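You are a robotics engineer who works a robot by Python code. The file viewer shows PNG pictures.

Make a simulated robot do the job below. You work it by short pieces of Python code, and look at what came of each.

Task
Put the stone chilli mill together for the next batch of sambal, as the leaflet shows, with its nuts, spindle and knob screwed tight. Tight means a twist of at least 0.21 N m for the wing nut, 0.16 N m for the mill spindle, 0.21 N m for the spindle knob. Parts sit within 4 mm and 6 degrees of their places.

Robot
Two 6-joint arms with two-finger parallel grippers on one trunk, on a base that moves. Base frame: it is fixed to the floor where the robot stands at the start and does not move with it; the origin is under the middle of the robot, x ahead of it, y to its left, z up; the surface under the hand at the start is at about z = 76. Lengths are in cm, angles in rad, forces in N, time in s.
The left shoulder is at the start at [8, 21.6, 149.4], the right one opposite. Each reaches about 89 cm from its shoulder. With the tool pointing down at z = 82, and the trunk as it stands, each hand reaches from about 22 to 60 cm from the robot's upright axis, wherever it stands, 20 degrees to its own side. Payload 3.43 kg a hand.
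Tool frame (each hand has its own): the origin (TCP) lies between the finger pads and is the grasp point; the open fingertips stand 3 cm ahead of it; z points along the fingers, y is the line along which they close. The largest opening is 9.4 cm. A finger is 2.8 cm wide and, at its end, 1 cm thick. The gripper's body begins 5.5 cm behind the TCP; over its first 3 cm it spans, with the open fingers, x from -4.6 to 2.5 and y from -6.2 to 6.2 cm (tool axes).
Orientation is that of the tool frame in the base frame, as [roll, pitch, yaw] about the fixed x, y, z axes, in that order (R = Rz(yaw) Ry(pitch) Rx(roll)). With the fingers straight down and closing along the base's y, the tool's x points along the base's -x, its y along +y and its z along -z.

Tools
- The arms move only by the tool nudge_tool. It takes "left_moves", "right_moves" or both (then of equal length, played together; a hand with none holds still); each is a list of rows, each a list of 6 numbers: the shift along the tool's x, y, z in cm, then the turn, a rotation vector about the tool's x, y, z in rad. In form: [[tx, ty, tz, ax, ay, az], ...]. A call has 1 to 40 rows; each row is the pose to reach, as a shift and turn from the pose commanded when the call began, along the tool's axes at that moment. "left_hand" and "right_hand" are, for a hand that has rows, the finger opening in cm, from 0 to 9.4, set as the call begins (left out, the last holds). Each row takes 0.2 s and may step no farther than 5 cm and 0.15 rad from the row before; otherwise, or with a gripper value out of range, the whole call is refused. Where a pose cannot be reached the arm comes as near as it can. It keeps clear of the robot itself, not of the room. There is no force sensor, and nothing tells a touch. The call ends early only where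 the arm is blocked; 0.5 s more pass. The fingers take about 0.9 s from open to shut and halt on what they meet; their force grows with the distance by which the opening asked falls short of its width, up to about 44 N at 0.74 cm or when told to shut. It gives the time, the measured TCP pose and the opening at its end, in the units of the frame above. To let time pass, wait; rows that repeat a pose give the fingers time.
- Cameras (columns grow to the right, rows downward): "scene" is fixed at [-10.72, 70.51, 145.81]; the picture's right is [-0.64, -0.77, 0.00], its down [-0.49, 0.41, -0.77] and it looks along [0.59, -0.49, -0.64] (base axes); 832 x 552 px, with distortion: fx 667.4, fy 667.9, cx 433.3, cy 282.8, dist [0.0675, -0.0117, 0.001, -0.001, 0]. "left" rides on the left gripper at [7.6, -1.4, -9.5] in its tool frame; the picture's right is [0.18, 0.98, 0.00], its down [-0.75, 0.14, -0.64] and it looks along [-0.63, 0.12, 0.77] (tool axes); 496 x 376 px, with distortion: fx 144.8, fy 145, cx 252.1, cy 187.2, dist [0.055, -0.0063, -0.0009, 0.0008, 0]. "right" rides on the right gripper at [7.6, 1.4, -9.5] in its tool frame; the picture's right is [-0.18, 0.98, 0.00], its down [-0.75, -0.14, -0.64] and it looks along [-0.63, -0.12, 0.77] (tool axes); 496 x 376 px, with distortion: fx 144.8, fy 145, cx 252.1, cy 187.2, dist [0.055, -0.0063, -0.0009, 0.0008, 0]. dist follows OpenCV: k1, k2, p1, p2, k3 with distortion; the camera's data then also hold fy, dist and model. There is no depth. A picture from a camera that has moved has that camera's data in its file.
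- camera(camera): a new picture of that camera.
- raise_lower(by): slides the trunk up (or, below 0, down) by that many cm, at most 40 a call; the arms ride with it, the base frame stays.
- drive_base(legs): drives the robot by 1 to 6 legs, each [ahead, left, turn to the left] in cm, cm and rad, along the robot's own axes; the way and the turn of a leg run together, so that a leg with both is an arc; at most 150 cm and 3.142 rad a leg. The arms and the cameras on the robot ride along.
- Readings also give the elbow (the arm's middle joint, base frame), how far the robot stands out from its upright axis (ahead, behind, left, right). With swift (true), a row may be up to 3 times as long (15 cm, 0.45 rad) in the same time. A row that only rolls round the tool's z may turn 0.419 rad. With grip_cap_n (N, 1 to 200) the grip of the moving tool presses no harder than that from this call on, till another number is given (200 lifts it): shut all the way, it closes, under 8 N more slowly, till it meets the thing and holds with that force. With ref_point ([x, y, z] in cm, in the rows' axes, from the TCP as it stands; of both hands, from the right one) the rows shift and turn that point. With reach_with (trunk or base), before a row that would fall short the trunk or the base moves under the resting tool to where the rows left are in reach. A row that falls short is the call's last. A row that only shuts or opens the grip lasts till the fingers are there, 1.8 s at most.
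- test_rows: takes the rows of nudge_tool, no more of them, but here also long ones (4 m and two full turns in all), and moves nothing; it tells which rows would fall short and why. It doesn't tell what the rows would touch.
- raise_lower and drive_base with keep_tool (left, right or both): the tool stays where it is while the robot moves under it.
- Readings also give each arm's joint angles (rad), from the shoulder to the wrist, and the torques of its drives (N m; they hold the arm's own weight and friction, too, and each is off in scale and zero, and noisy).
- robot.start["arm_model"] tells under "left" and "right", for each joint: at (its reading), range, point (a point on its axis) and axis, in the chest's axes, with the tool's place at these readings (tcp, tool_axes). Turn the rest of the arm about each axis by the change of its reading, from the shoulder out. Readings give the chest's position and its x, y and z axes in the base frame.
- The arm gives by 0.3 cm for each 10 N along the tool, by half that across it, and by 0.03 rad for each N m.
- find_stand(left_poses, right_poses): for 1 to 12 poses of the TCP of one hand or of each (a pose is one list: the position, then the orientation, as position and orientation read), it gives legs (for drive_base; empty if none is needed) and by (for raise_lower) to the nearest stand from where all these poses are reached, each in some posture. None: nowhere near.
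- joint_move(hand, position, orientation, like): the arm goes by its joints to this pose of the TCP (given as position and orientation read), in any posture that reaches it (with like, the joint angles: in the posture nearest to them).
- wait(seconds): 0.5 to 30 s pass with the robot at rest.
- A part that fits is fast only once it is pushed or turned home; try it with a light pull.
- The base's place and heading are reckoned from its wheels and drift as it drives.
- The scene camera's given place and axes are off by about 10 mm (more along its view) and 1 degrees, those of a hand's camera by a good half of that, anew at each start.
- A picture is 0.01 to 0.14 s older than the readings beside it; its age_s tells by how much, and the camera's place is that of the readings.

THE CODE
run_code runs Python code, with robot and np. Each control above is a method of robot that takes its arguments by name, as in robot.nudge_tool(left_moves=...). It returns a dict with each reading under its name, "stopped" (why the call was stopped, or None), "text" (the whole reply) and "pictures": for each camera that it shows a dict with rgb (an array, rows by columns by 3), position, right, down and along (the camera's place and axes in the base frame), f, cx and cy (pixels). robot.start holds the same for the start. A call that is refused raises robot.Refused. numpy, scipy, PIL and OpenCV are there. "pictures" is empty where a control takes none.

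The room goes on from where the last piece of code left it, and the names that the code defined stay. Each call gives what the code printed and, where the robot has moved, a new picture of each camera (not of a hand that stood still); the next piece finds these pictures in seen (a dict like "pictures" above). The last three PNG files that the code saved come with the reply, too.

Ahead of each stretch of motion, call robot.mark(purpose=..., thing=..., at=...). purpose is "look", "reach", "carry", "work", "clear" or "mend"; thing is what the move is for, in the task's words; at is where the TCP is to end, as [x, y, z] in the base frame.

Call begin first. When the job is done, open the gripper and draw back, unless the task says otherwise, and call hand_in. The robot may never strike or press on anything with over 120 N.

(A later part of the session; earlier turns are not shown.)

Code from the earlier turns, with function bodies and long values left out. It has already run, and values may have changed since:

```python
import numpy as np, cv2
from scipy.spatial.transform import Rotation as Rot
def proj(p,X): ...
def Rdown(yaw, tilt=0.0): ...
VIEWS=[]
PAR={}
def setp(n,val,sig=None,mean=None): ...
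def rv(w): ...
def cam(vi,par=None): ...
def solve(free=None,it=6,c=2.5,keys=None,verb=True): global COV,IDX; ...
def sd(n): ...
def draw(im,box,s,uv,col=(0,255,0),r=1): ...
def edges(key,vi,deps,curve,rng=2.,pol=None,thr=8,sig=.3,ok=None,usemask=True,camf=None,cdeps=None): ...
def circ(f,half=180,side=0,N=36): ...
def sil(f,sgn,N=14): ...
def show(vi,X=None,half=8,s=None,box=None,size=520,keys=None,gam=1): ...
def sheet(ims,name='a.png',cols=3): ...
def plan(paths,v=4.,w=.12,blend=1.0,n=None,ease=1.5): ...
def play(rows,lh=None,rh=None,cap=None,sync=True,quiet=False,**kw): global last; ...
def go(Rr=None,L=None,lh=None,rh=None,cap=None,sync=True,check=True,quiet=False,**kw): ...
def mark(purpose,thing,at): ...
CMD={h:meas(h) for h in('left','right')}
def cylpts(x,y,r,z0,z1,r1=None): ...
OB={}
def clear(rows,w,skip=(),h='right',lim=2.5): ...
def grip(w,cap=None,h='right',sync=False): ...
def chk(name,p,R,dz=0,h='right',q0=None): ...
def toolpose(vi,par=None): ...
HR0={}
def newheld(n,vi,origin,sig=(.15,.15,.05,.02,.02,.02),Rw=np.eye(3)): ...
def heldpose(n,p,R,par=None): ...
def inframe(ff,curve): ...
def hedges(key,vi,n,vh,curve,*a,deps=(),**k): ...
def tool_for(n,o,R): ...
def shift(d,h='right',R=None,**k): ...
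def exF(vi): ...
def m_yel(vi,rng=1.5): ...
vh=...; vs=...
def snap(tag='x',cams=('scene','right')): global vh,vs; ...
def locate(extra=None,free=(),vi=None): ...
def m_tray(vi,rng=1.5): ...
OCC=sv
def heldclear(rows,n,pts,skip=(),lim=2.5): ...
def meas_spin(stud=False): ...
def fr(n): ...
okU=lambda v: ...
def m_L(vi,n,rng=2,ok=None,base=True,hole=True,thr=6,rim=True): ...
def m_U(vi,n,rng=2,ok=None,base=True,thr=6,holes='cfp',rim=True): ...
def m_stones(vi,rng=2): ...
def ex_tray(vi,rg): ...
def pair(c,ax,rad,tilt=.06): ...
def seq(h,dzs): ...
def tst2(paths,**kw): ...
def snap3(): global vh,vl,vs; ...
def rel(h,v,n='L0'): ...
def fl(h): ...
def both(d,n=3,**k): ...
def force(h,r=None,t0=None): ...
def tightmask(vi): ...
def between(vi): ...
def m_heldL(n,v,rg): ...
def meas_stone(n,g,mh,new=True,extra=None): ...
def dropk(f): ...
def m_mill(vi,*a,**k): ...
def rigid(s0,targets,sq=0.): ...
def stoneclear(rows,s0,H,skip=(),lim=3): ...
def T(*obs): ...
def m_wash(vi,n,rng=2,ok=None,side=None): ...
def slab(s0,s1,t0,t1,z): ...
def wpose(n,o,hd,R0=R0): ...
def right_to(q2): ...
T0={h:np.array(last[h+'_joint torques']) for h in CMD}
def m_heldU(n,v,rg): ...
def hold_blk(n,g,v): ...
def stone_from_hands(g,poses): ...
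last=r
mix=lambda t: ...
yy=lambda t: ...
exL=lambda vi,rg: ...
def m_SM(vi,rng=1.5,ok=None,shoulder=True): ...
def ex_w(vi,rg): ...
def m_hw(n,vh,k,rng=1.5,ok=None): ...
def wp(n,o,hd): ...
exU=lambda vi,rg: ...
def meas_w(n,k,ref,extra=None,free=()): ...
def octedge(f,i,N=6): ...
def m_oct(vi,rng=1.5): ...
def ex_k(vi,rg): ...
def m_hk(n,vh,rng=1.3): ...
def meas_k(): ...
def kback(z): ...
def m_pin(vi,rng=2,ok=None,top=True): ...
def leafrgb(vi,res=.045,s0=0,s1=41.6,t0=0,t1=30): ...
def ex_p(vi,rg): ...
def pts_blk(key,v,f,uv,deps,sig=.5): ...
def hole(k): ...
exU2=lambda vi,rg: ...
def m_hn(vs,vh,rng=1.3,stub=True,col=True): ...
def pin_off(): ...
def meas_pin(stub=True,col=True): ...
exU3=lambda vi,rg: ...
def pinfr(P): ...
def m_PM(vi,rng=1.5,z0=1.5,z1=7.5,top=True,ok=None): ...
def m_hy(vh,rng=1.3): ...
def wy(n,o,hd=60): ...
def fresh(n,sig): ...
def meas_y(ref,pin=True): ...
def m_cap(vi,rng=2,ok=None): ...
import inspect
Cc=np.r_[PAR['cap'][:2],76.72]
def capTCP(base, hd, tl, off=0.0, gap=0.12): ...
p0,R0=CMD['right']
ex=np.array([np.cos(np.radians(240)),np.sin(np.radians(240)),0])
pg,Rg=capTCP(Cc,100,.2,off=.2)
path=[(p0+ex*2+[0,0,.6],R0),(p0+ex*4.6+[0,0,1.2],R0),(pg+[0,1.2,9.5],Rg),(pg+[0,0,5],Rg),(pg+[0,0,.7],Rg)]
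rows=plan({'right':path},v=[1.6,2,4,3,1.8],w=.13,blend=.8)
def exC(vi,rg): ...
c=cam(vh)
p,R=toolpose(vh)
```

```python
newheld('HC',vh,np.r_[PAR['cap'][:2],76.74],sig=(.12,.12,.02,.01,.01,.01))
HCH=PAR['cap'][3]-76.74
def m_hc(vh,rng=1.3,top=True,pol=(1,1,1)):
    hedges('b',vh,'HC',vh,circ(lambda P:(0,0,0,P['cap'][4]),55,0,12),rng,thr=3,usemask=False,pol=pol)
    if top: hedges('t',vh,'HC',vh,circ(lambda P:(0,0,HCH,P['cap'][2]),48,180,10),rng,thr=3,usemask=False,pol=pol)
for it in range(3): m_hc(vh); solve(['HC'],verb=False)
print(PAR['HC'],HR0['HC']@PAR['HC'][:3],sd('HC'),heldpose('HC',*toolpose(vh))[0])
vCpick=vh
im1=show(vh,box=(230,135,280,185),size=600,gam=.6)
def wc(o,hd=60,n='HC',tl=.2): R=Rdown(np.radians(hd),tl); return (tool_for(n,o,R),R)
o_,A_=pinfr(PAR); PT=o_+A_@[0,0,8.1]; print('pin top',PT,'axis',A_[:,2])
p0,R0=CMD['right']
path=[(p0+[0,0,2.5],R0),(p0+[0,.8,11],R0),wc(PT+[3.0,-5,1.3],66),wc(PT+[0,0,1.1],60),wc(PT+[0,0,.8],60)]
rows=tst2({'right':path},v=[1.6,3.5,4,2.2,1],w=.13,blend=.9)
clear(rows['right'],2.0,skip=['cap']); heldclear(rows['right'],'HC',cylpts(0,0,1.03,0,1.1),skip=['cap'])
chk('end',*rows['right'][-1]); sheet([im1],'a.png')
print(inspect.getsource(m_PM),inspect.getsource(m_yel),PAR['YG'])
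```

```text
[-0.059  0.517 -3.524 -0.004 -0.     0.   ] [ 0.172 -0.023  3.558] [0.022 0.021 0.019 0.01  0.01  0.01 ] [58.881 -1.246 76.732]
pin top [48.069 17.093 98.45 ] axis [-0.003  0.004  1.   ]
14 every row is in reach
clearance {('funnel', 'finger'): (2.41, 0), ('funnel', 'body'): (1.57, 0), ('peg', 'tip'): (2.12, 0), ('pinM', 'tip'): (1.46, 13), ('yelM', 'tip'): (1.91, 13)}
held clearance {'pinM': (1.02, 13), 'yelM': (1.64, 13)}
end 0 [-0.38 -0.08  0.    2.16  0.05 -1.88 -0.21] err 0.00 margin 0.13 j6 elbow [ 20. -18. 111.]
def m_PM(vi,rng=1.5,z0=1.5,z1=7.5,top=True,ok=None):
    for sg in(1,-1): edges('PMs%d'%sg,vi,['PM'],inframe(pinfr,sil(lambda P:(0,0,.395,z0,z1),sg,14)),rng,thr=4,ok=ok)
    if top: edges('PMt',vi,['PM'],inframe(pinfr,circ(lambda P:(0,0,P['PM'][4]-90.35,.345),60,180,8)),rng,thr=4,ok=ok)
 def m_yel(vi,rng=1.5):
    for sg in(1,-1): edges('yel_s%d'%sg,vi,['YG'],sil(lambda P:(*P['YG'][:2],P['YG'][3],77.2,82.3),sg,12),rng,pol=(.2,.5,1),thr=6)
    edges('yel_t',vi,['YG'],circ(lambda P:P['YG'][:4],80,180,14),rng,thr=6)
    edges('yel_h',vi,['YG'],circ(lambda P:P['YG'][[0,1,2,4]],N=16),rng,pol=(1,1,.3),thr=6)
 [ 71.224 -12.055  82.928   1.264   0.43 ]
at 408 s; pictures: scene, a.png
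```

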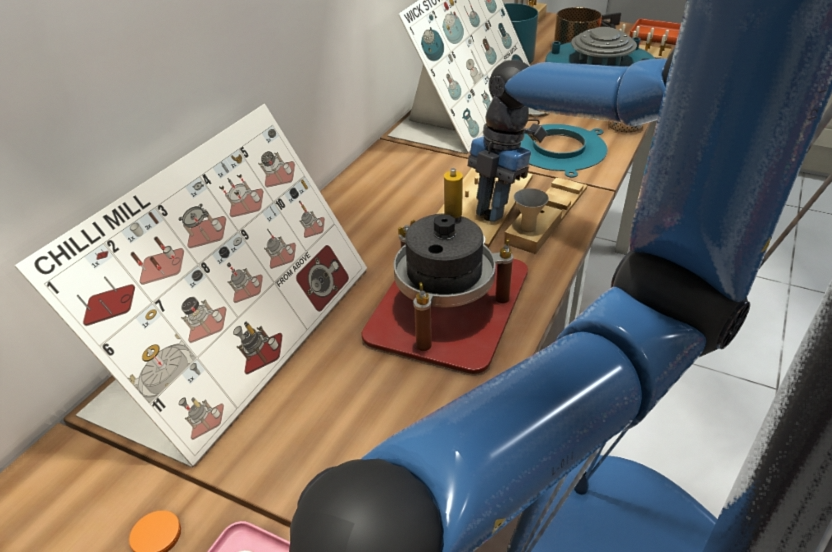

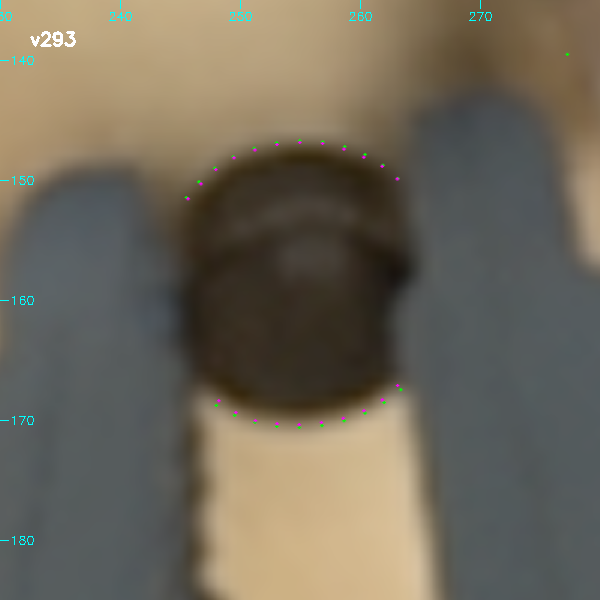

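```python
mark('carry','handle cap',wc(PT-[0,0,.7])[0])
play(rows,sync=False)
T0['right']=np.array(last['right_joint torques'])
OB.pop('cap',None)
snap()
o_=heldpose('HC',*toolpose(vh))[0]; OCC['held']=(o_[0],o_[1],1.1,o_[2],o_[2]+1.2)
locate(exU3,free=['UM']); OCC.pop('held')
print(heldpose('HC',*toolpose(vh))[0]-PT,toolpose(vh)[0]-CMD['right'][0],sd('v%d'%vh),PAR['UM'])
sheet([show(vh,box=(220,100,290,185),size=650,gam=.55),show(vh,box=(130,0,390,215),size=800,gam=.7),show(vs,PT,half=4,size=500,gam=.7)],'a.png',2)
```

```text
right t=411.5 at [ 47.79  16.82 102.95] W [ 50.42  -4.95 102.95] err [0.01 0.18 0.18] [-0.005  0.002 -0.004] w 1.97 q [-0.382, -0.077, 0.0, 2.162, 0.045, -1.897, -0.209] tq [-1.47, 5.42, 0.21, 7.36, 0.1, 0.16, 0.05] chest [8.65, 7.3, 147.11]
views x {'scene': 294, 'right': 295}
[-0.026  0.011  0.8  ] [-0.026  0.034  0.003] [0.001 0.001 0.001 0.029 0.03  0.027] [46.074 20.474 86.781 -0.004  0.005  0.521]
at 411 s; pictures: scene, right, a.png
```

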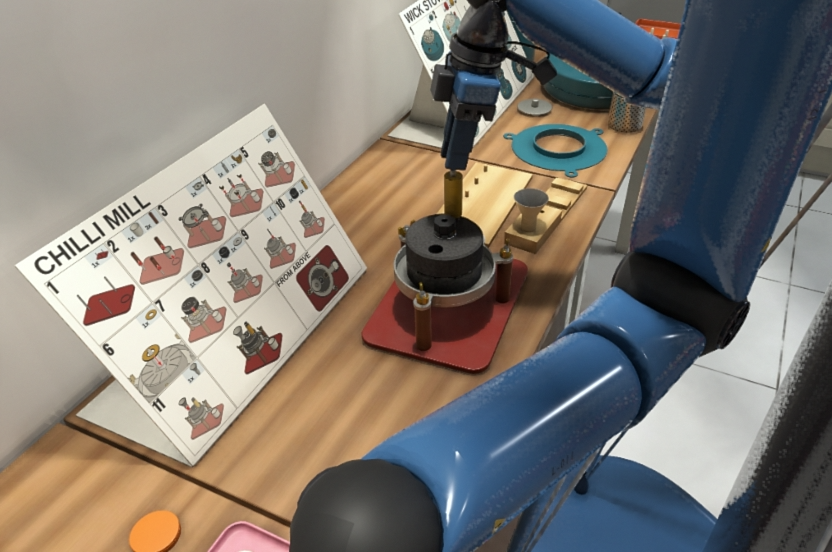

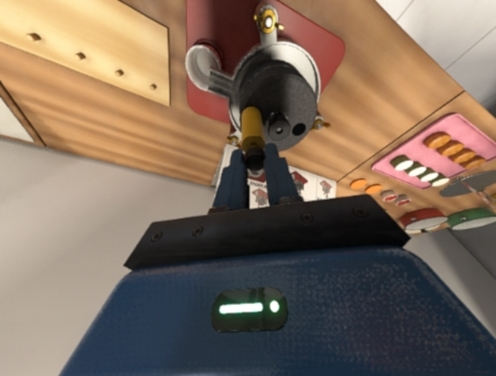

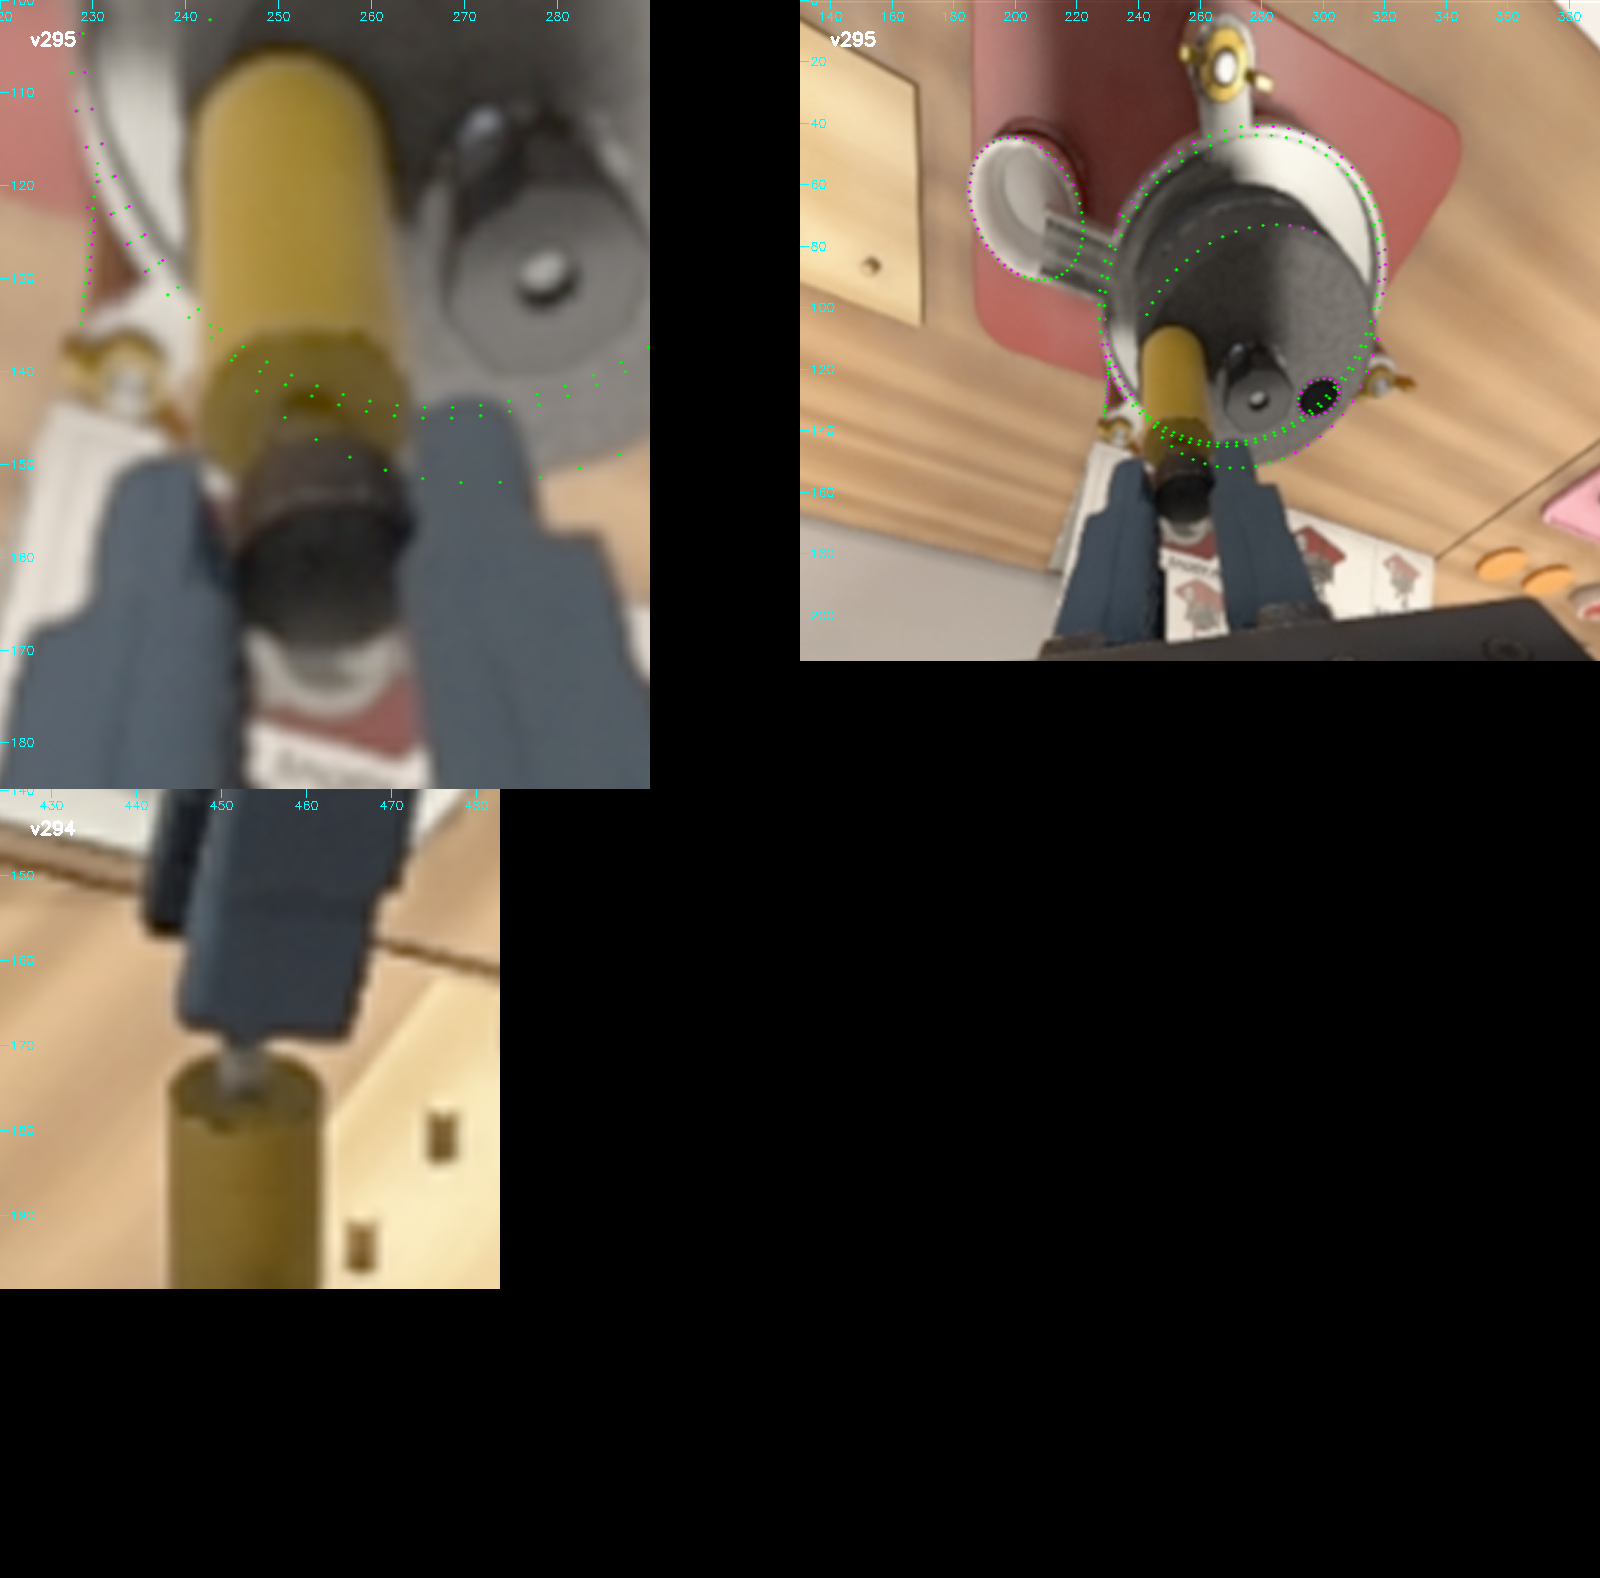

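```python
setp('YM',[PT[0],PT[1],97.62,0,0],(.2,.2,.1,.012,.012))
def ymfr(P): y=P['YM']; return y[:3].copy(),rv(np.array([y[3],y[4],0]))
def m_YM(vi,rng=1.3,top=True,z0=-5.6):
    r_=PAR['YG'][3]
    for sg in(1,-1): edges('YMs%d'%sg,vi,['YM'],inframe(ymfr,sil(lambda P:(0,0,r_,z0,-.3),sg,14)),rng,thr=4,pol=(-.5,-.2,1) if VIEWS[vi]['cam']!='scene' else None,usemask=False)
    if VIEWS[vi]['cam']!='scene':
        edges('YMt',vi,['YM'],inframe(ymfr,circ(lambda P:(0,0,0,r_),60,0,12)),rng,thr=3,pol=(1,1,.3),usemask=False)
        edges('YMb',vi,['YM'],inframe(ymfr,circ(lambda P:(0,0,-6.2,r_),60,0,12)),rng,thr=3,pol=(-1,-1,0),usemask=False)
    elif top: edges('YMt',vi,['YM'],inframe(ymfr,circ(lambda P:(0,0,0,r_),75,180,12)),rng,thr=3,pol=(1,1,1))
for it in range(3):
    m_YM(vh); m_YM(290); m_YM(292); m_YM(294,top=False); solve(['YM'],verb=False)
print(PAR['YM'],sd('YM'))
fresh('HC',(.04,.04,.02,.01,.01,.01))
for it in range(3): m_hc(vh); solve(['HC'],verb=False)
print('HC',HR0['HC']@PAR['HC'][:3],PAR['HC'][3:],heldpose('HC',*toolpose(vh))[0], PT)
def ov(vi,curves,box,size=650,gam=.6):
    s=size/(box[2]-box[0]); im=show(vi,box=box,size=size,gam=gam,keys=['YM','HC']); c=cam(vi)
    for X in curves: draw(im,box,s,proj(c,X),(255,0,0))
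    return im
ring=lambda o,r,n=24:np.array(o)+r*np.c_[np.cos(np.linspace(0,6.283,n,endpoint=False)),np.sin(np.linspace(0,6.283,n,endpoint=False)),np.zeros(n)]
cv=[ring(PT-[0,0,.05],.395,12),ring(PT-[0,0,.83],.395,12)]
sheet([ov(vh,cv,(232,100,278,175),500),ov(292,cv,(438,160,468,205),540),ov(294,cv,(438,160,468,205),540)],'a.png',3)
```

```text
[48.174 17.1   97.429 -0.017 -0.005] [0.013 0.012 0.017 0.004 0.004]
HC [ 0.176 -0.03   3.564] [-0.005 -0.    -0.   ] [48.048 17.098 99.244] [48.069 17.093 98.45 ]
at 411 s; pictures: a.png
```

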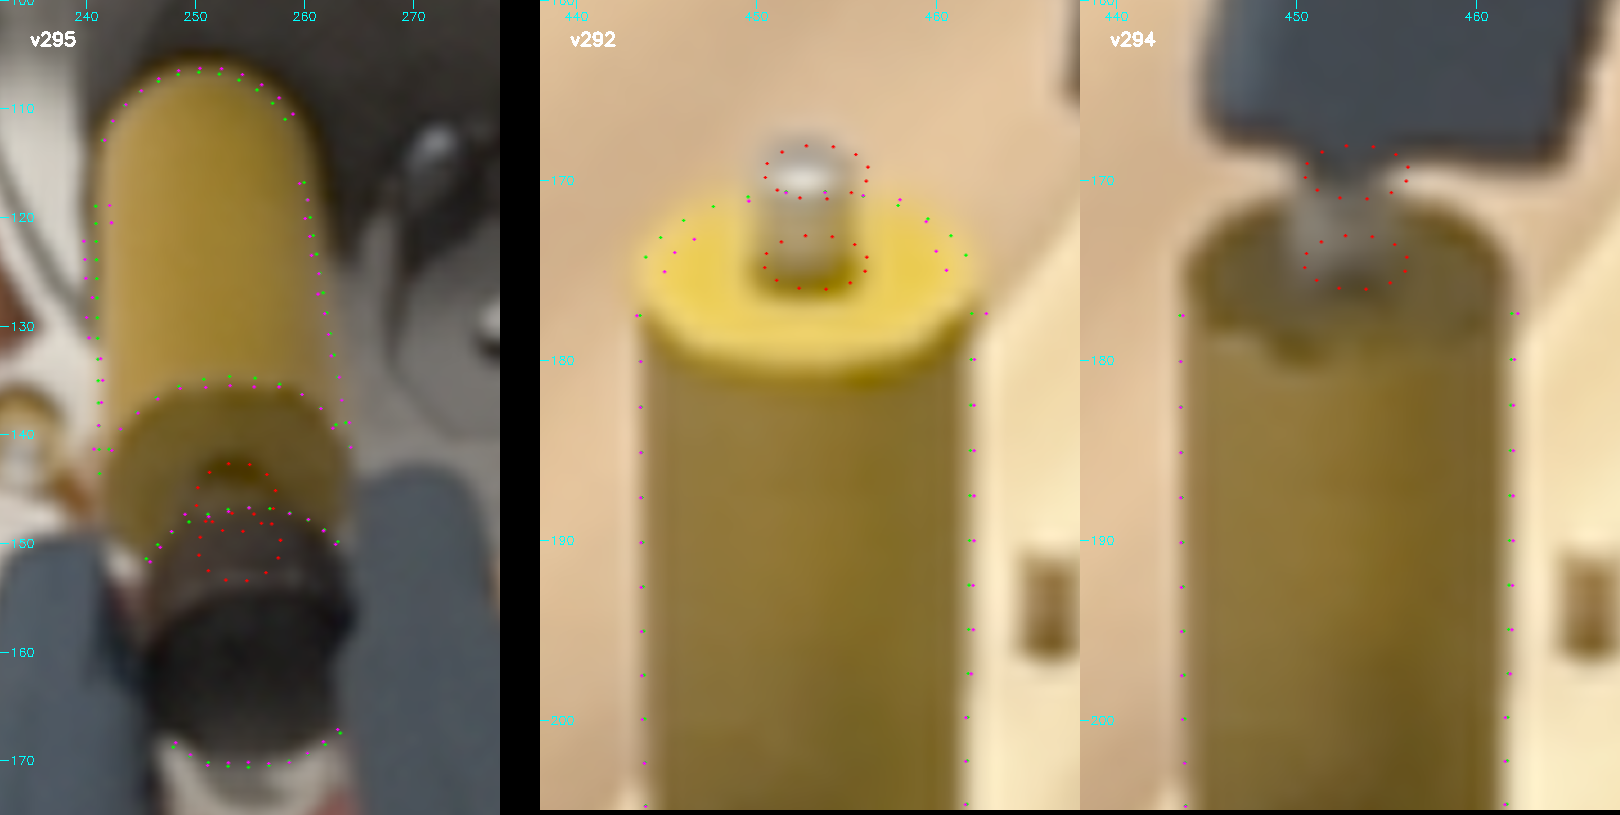

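```python
PTc=np.array([48.14,17.11,98.45])
p0,R0=CMD['right']
go([(p0+[.085,.01,-.45],R0),(p0+[.085,.01,-1.2],R0)],n=3,blend=.3,ease=0,sync=False)
print(force('right'))
def meas_c():
    snap()
    o_=heldpose('HC',*toolpose(vh))[0]; OCC['held']=(o_[0],o_[1],1.1,o_[2],o_[2]+1.2)
    locate(exU3,free=['UM']); OCC.pop('held')
    a=heldpose('HC',*toolpose(vh))[0]-PTc
    fresh('HC',(.06,.06,.06,.03,.03,.01))
    for it in range(3): m_hc(vh); solve(['HC'],verb=False)
    o_,A=heldpose('HC',*toolpose(vh))
    print('cap-pin',a,o_-PTc,'axis',A[:,2],'tool-cmd',toolpose(vh)[0]-CMD['right'][0],'held',HR0['HC']@PAR['HC'][:3],'yaw',PAR['UM'][5])
    sheet([show(vh,box=(225,105,285,180),size=600,gam=.55,keys=['HC']),show(vs,box=(432,145,477,200),size=600,gam=.6)],'a.png',2)
meas_c()
```

```text
right t=412.6 at [ 47.81  16.63 101.67] W [ 50.36  -5.13 101.67] err [-0.06 -0.02  0.1 ] [-0.006  0.    -0.   ] w 1.97 q [-0.377, -0.089, 0.0, 2.135, 0.045, -1.855, -0.216] tq [-0.53, 5.81, 0.14, 7.57, 0.09, 0.15, -0.06] chest [8.63, 7.31, 147.11]
[-0.4 -0.5  1. ]
views x {'scene': 296, 'right': 297}
cap-pin [ 0.021 -0.117 -0.394] [ 0.006 -0.127 -0.412] axis [0.002 0.003 1.   ] tool-cmd [ 0.002 -0.081  0.015] held [ 0.196 -0.022  3.578] yaw 0.521751185801965
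at 413 s; pictures: scene, right, a.png
```

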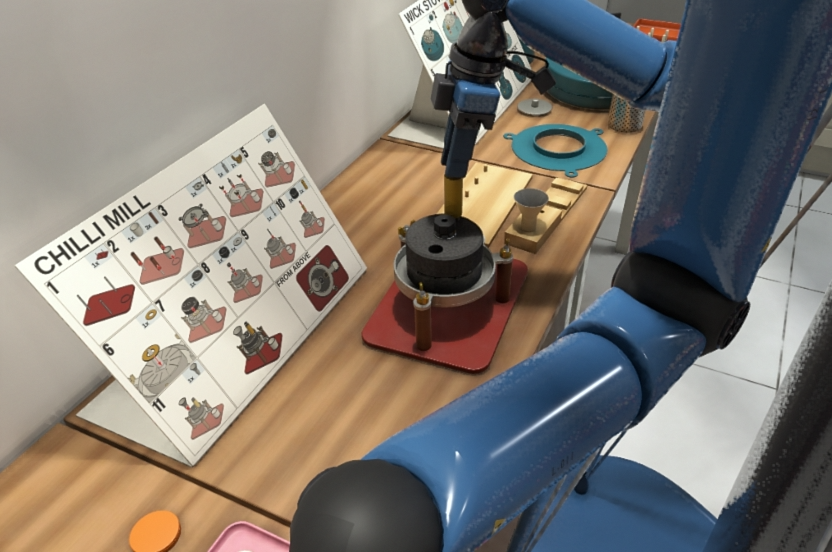

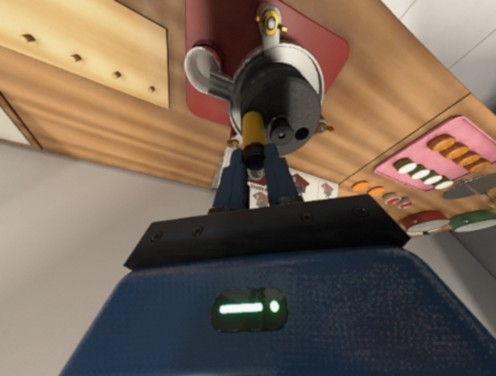

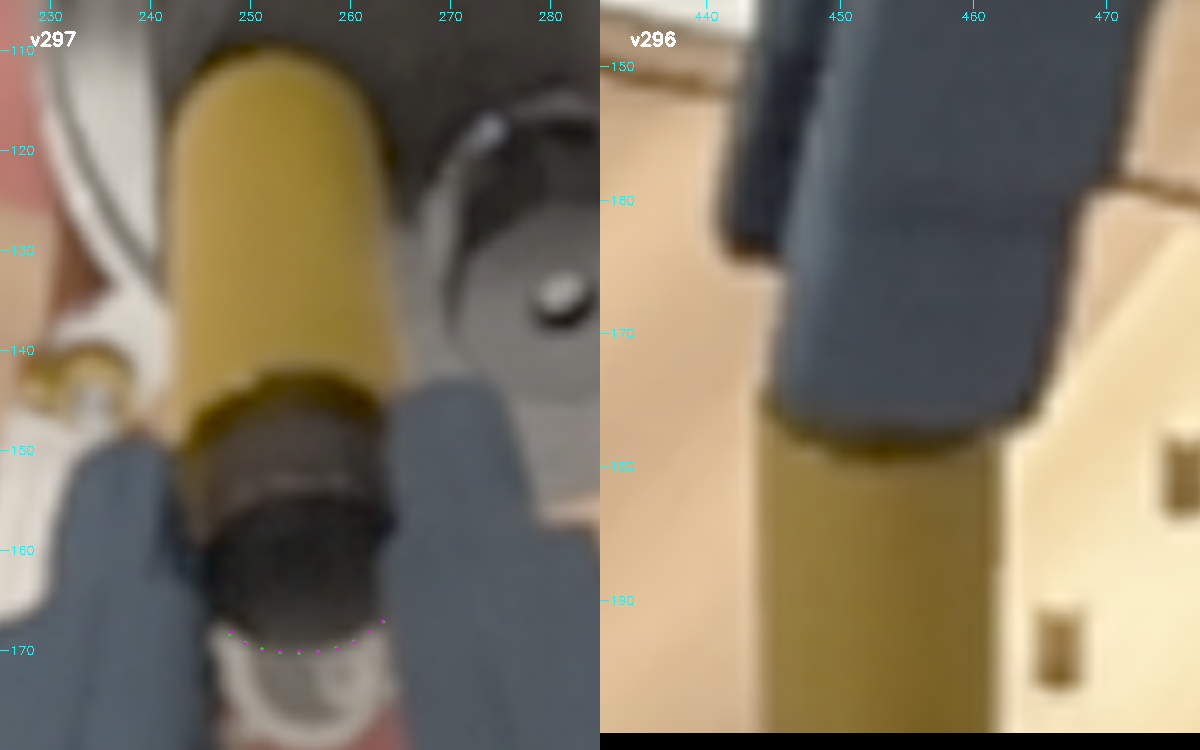

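```python
mark('work','handle cap',CMD['right'][0]-[0,0,.6])
shift([-.01,.07,-.75],n=2)
print(force('right')); meas_c()
```

```text
right t=413.3 at [ 47.77  16.76 101.36] W [ 50.38  -5.   101.36] err [-0.09  0.04  0.54] [-0.004 -0.001 -0.   ] w 1.97 q [-0.384, -0.089, 0.0, 2.122, 0.042, -1.841, -0.213] tq [-1.34, 3.92, 0.23, 4.12, 0.22, 0.05, -0.01] chest [8.54, 7.24, 146.99]
[ 1.5  0.3 -8.8]
views x {'scene': 298, 'right': 299}
cap-pin [-0.033  0.044 -0.761] [-0.025  0.043 -0.759] axis [-0.004 -0.002  1.   ] tool-cmd [-0.04   0.018  0.415] held [ 0.192 -0.029  3.577] yaw 0.5220333951687671
at 413 s; pictures: scene, right, a.png
```

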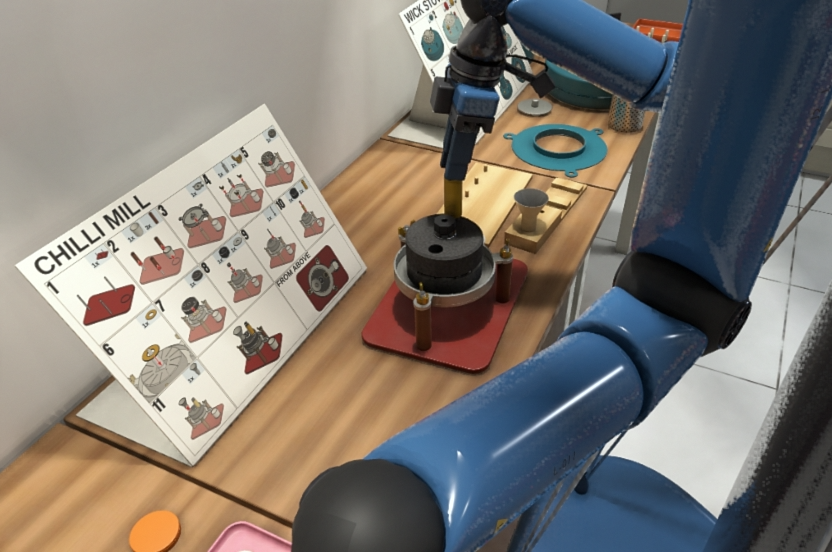

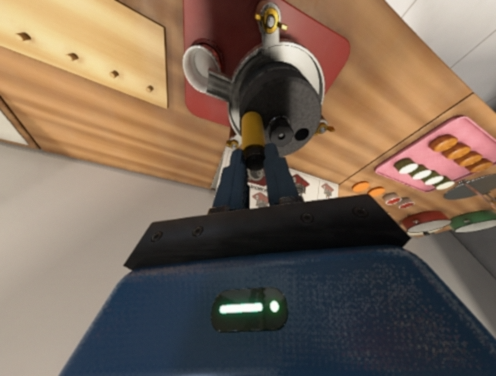

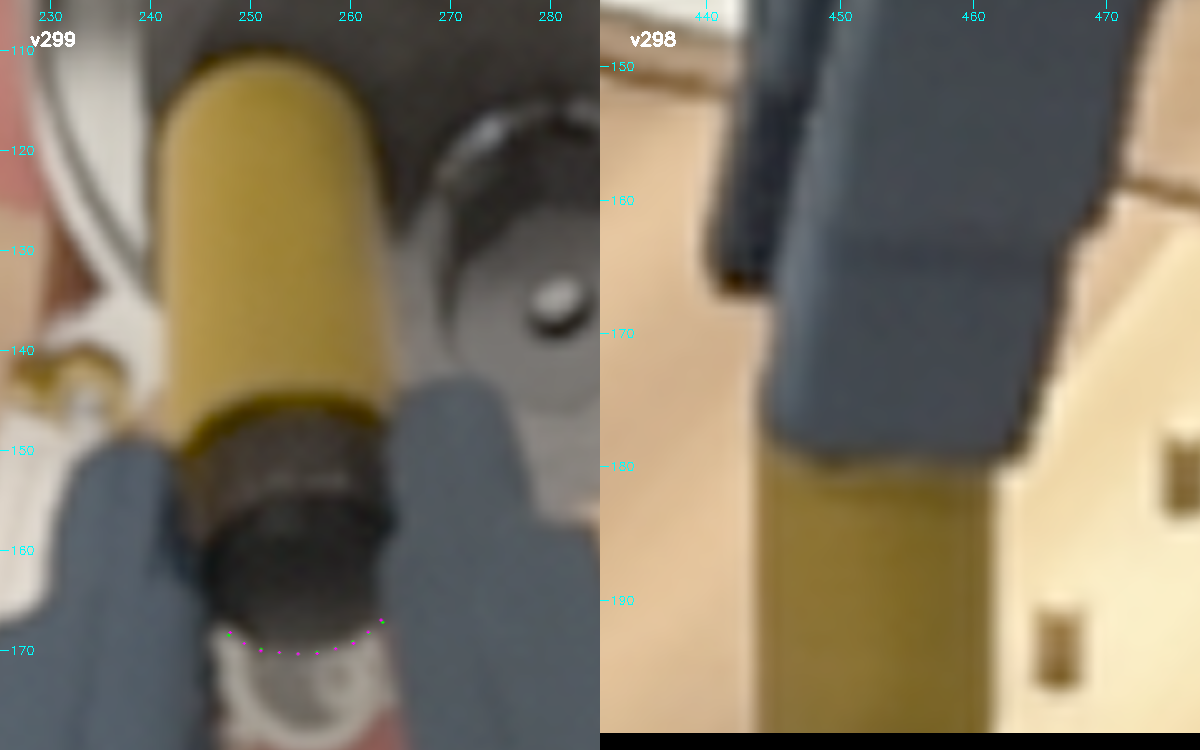

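```python
shift([0,0,-.6],n=2)
print(force('right')); meas_c()
```

```text
right t=413.9 at [ 47.82  16.73 101.28] W [ 50.41  -5.05 101.28] err [-0.04  0.01  1.06] [ 0.001 -0.008 -0.002] w 1.97 q [-0.382, -0.093, 0.0, 2.121, 0.042, -1.829, -0.213] tq [-1.51, -0.04, 0.27, -2.17, 0.58, -0.74, -0.09] chest [8.43, 7.11, 147.05]
[  2.3   2.  -25.2]
views x {'scene': 300, 'right': 301}
cap-pin [-0.011  0.025 -0.835] [-0.014  0.02  -0.842] axis [-0.01  -0.009  1.   ] tool-cmd [-0.045 -0.021  0.934] held [ 0.2   -0.028  3.582] yaw 0.5220737096235901
at 414 s; pictures: scene, a.png
```

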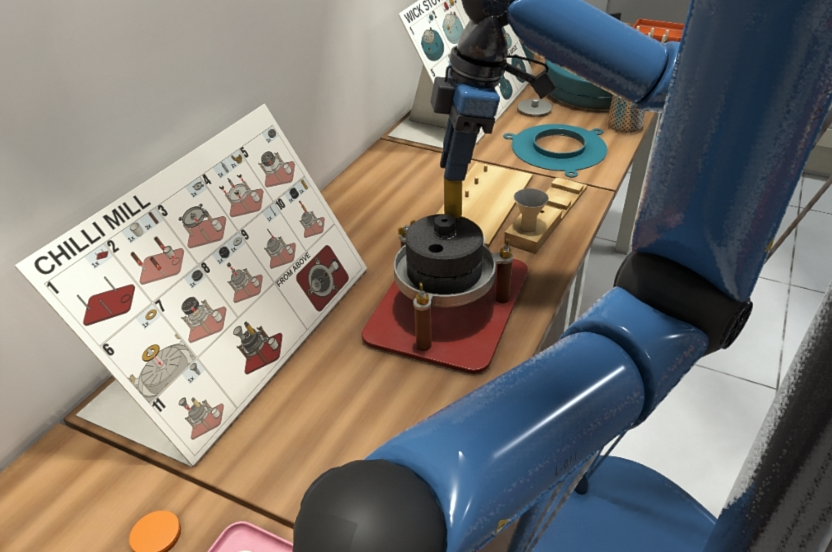

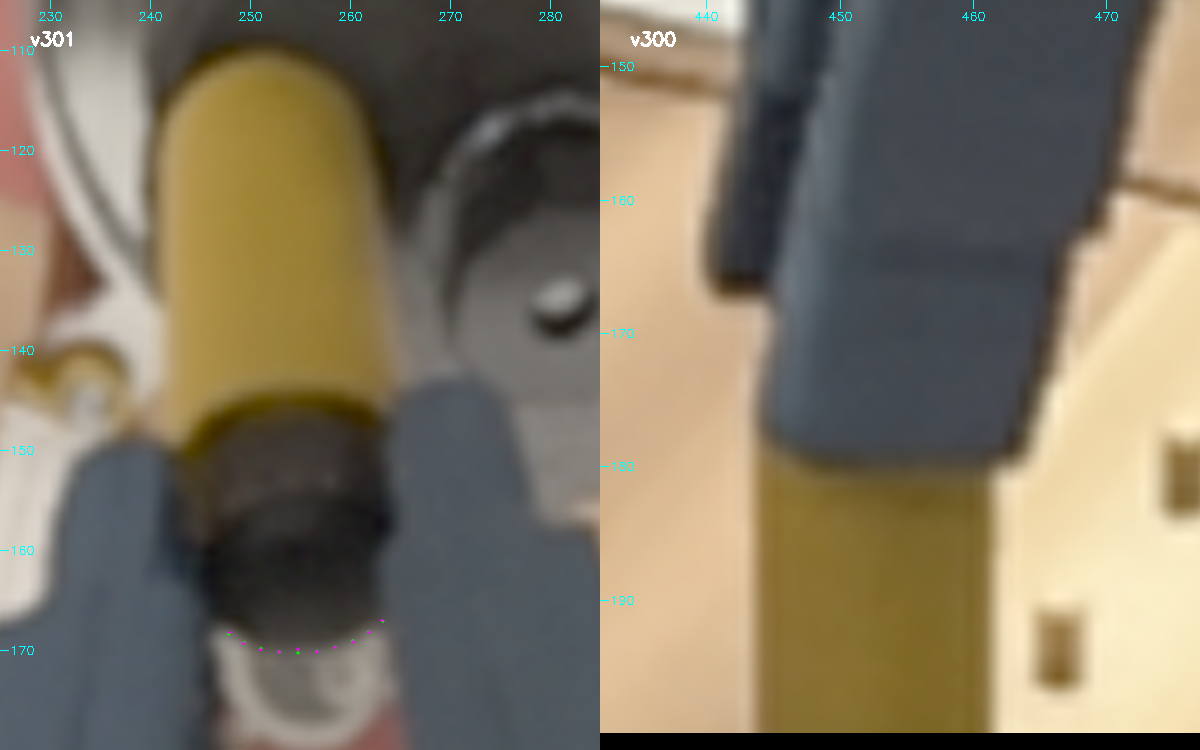

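```python
shift([0,0,1.22],n=2)
print(force('right')); meas_c()
```

```text
right t=414.6 at [ 47.86  16.79 101.44] W [ 50.47  -5.01 101.44] err [ 0.    0.07 -0.  ] [-0.007  0.001  0.001] w 1.97 q [-0.382, -0.086, 0.0, 2.124, 0.044, -1.852, -0.213] tq [-1.22, 5.78, 0.3, 8.83, 0.07, 0.36, 0.05] chest [8.69, 7.32, 147.06]
[-0.  -0.4  3.4]
views x {'scene': 302, 'right': 303}
cap-pin [ 0.059  0.105 -0.675] [ 0.062  0.107 -0.673] axis [-0.001 -0.003  1.   ] tool-cmd [ 0.064  0.093 -0.113] held [ 0.196 -0.03   3.58 ] yaw 0.5225419379185454
at 415 s; pictures: scene, a.png
```

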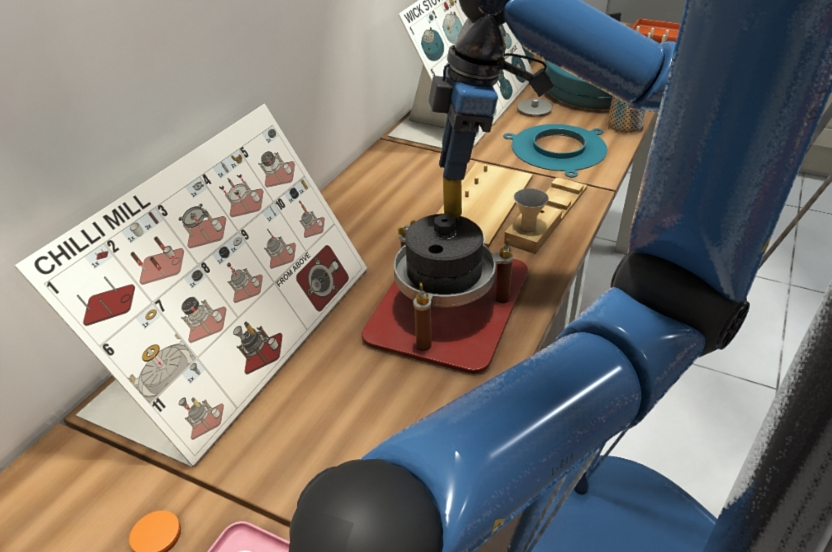

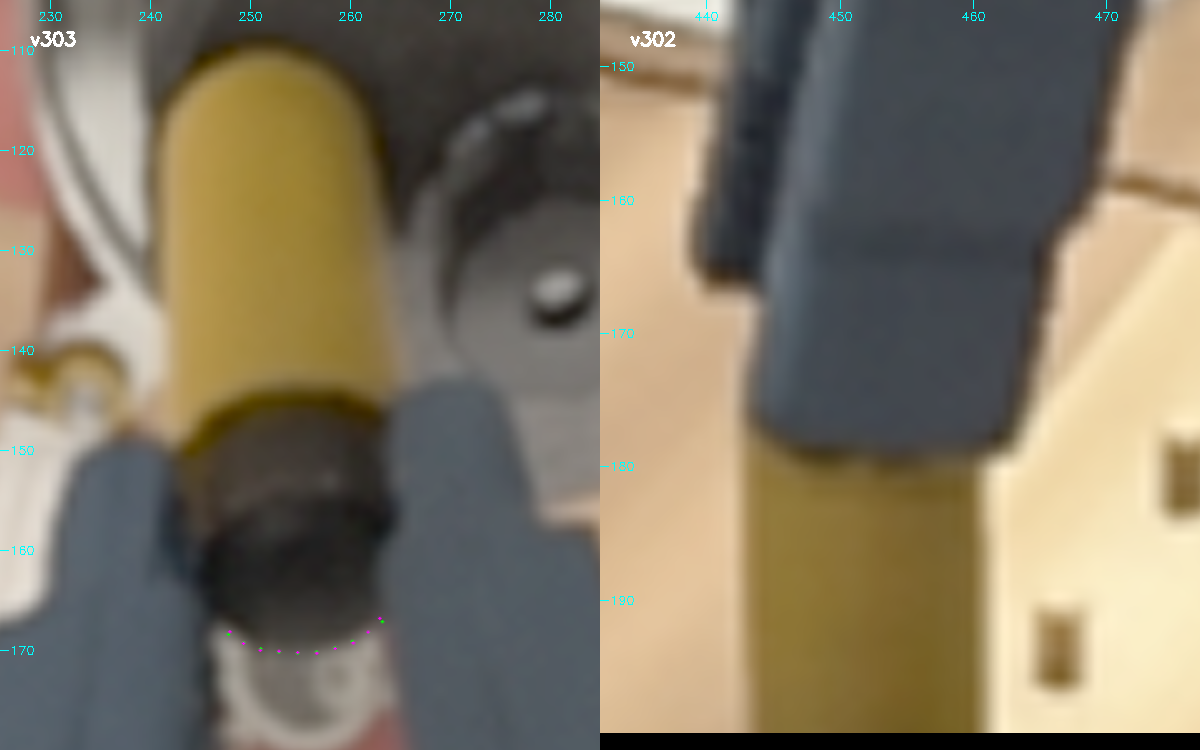

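```python
mark('clear','handle cap',CMD['right'][0])
grip(4.4)
snap(); vCapOn=(vs,vh)
OB['capM']=cylpts(*PTc[:2],1.05,97.7,99.0); OCC['capM']=(PTc[0],PTc[1],1.05,97.6,98.9)
setp('FU',[50.62,-2.37,1.35,80.6,3.0,84.47,78.19],(.3,.3,.2,.5,.2,.2,.03))
def cone(f,sgn,N=10,a=.12,b=.85):
    def cv(par,cp):
        x,y,r0,z0,r1,z1=f(par); k=(r1-r0)/(z1-z0); za=z0-r0/k
        d=np.hypot(cp[1]-y,cp[0]-x); an=np.arctan2(cp[1]-y,cp[0]-x)+sgn*np.arccos(np.clip(k*(cp[2]-za)/d,-1,1))
        t=np.linspace(a,b,N); z=z0+t*(z1-z0); r=r0+t*(r1-r0)
        return np.c_[x+r*np.cos(an),y+r*np.sin(an),z],np.c_[np.full(N,x),np.full(N,y),z]
    return cv
def m_fu(vi,rng=2,neck=True):
    edges('FUt',vi,['FU'],circ(lambda P:P['FU'][[0,1,5,4]],80,180,18),rng,thr=4)
    edges('FUb',vi,['FU'],circ(lambda P:P['FU'][[0,1,6,2]],70,0,12),rng,thr=2.5)
    for sg in(1,-1):
        if neck: edges('FUn%d'%sg,vi,['FU'],sil(lambda P:(*P['FU'][:3],78.4,79.2),sg,5),rng,thr=2.5)
        edges('FUc%d'%sg,vi,['FU'],cone(lambda P:P['FU'][:6],sg,a=.2,b=.7),rng,thr=3)
FV=[71,198,245,291,293,288,163]
for it in range(4):
    for v in FV: m_fu(v,3 if it<2 else 1.5)
    solve(['FU'],verb=it==3)
print(PAR['FU'],sd('FU'))
sheet([show(v,[50.62,-2.37,81],half=4.6,size=480,keys=['FU'],gam=.8) for v in FV]+[show(vs,box=(432,145,477,200),size=390,gam=.6)],'a.png',4)
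```

```text
right t=415.4 at [ 47.96  16.88 101.54] W [ 50.6   -4.97 101.54] err [0.1  0.16 0.1 ] [-0.006  0.001  0.001] w 4.36 q [-0.382, -0.084, 0.0, 2.126, 0.044, -1.852, -0.213] tq [-0.71, 5.55, 0.27, 7.91, 0.1, 0.04, 0.01] chest [8.65, 7.31, 147.09]
views x {'scene': 304, 'right': 305}
rms 0.9 N 340
[50.787 -2.582  1.276 81.032  2.888 84.451 78.23 ] [0.004 0.003 0.005 0.018 0.006 0.005 0.013]
at 415 s; pictures: scene, right, a.png
```

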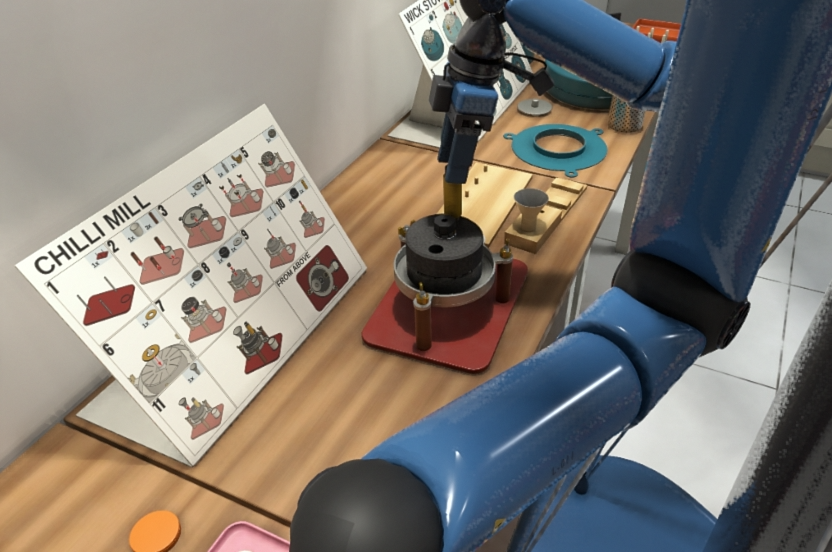

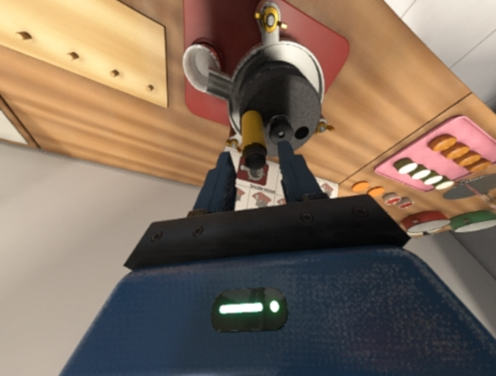

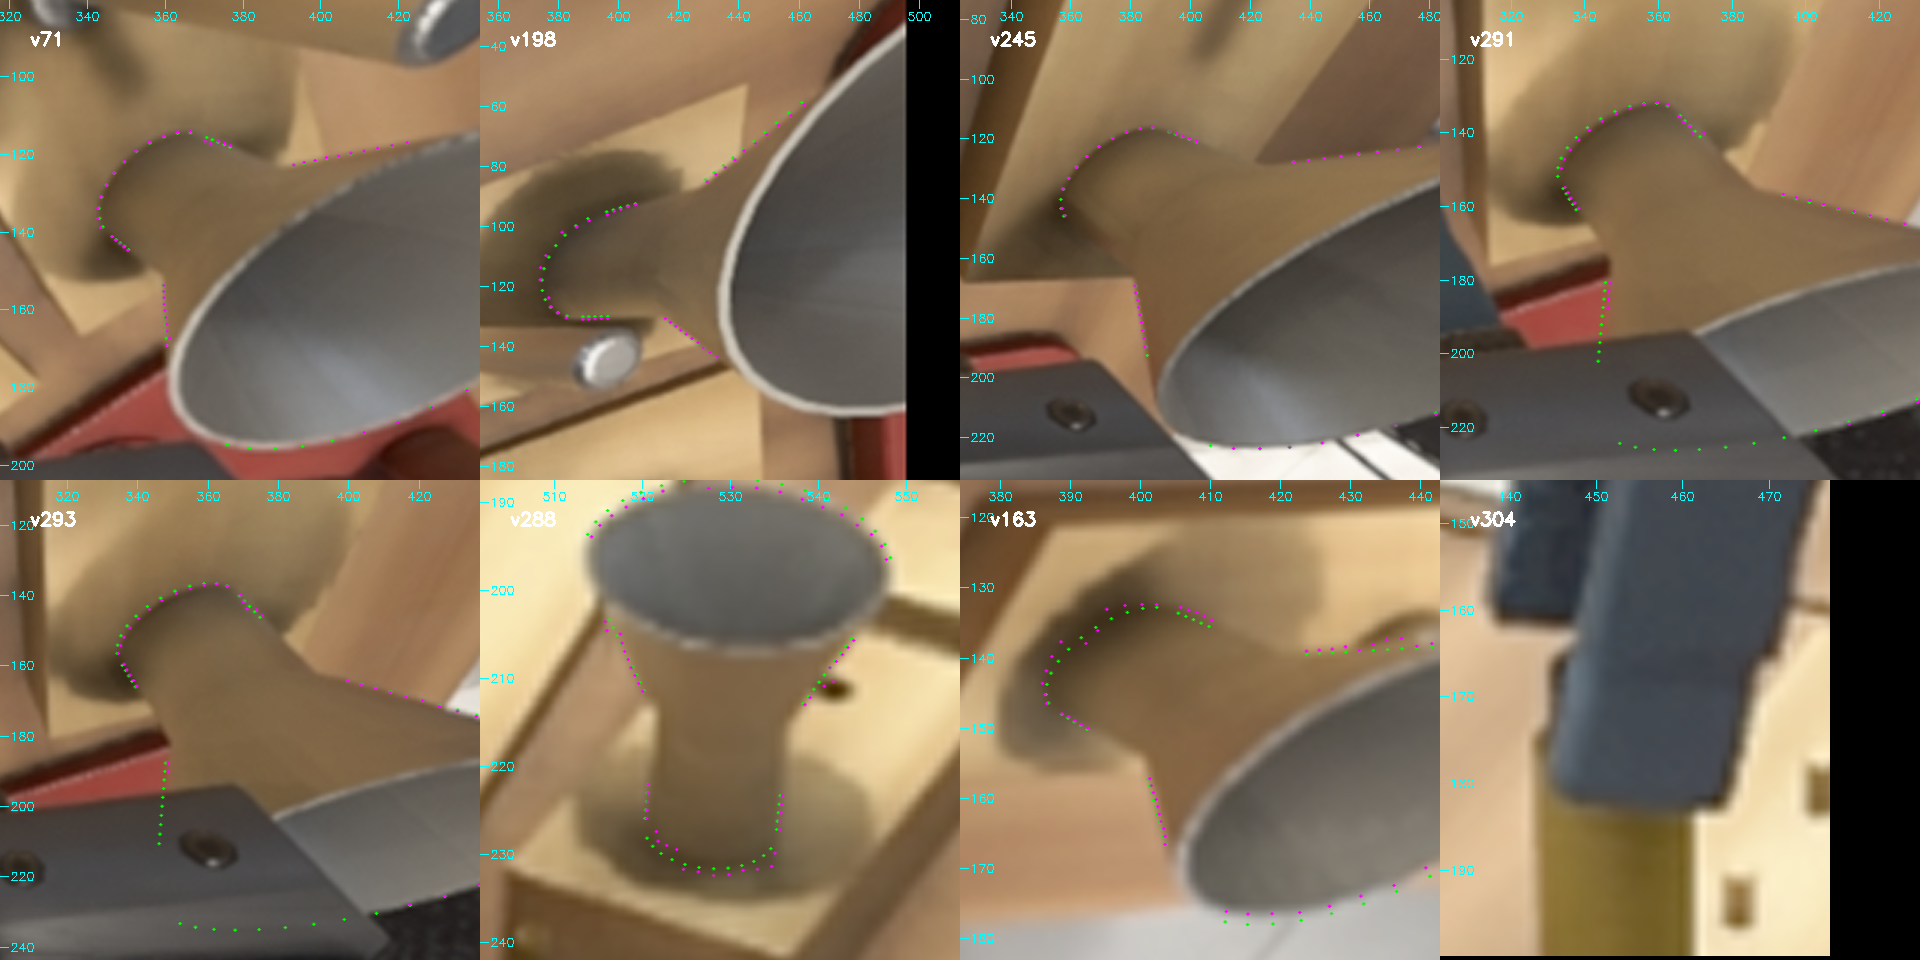

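```python
FU=PAR['FU'].copy()
OB['funnel']=np.vstack([cylpts(FU[0],FU[1],FU[2],78.2,FU[3]),cylpts(FU[0],FU[1],FU[2],FU[3],FU[5],FU[4])])
OB.pop('spindle',None)
Rf=Rdown(np.radians(60),.2); pf=np.r_[FU[:2],FU[5]]-.7*Rf[:,2]
p0,R0=CMD['right']
path=[(p0+ex*1.5+[0,0,.9],R0),(p0+ex*3.8+[0,-.5,1.2],R0),(pf-6.0*Rf[:,2]+[0,1,1],Rf),(pf-3*Rf[:,2],Rf),(pf,Rf)]
rows=tst2({'right':path},v=[1.8,2.4,4,2.5,1.8],w=.13,blend=.8)
clear(rows['right'],7.4); clear(rows['right'][:3],4.4); print(pf)
H=hole('f'); print(H,PAR['US'])
for hd in(60,80):
    R=Rdown(np.radians(hd),.2); q=H+[0,0,FU[5]-FU[6]]-.7*R[:,2]
    clear([(q,R)],7.4); chk('over',q+[0,0,3.5],R)
```

```text
12 every row is in reach
clearance {('funnel', 'tip'): (0.8, 9), ('funnel', 'finger'): (0.81, 11)}
clearance {('pinM', 'tip'): (1.86, 0), ('yelM', 'tip'): (1.37, 0), ('capM', 'tip'): (1.11, 0), ('capM', 'finger'): (2.41, 0)}
[50.717 -2.703 85.137]
[44.297 23.605 90.343] [5.479 3.238 3.566 0.903 3.592 0.976 3.986 0.403 0.326]
clearance {('knobM', 'tip'): (1.54, 0), ('pinM', 'finger'): (1.76, 0), ('yelM', 'tip'): (1.6, 0), ('yelM', 'finger'): (0.81, 0), ('capM', 'tip'): (2.35, 0), ('capM', 'finger'): (0.88, 0)}
over 0 [-0.6  -0.01  0.    2.02  0.   -1.81 -0.01] err 0.00 margin 0.20 j6 elbow [ 22. -17. 111.]
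clearance {('knobM', 'tip'): (1.73, 0)}
over 0 [-0.55 -0.01  0.    2.01  0.08 -1.82 -0.38] err 0.00 margin 0.19 j6 elbow [ 22. -17. 111.]
at 415 s; pictures: scene
```

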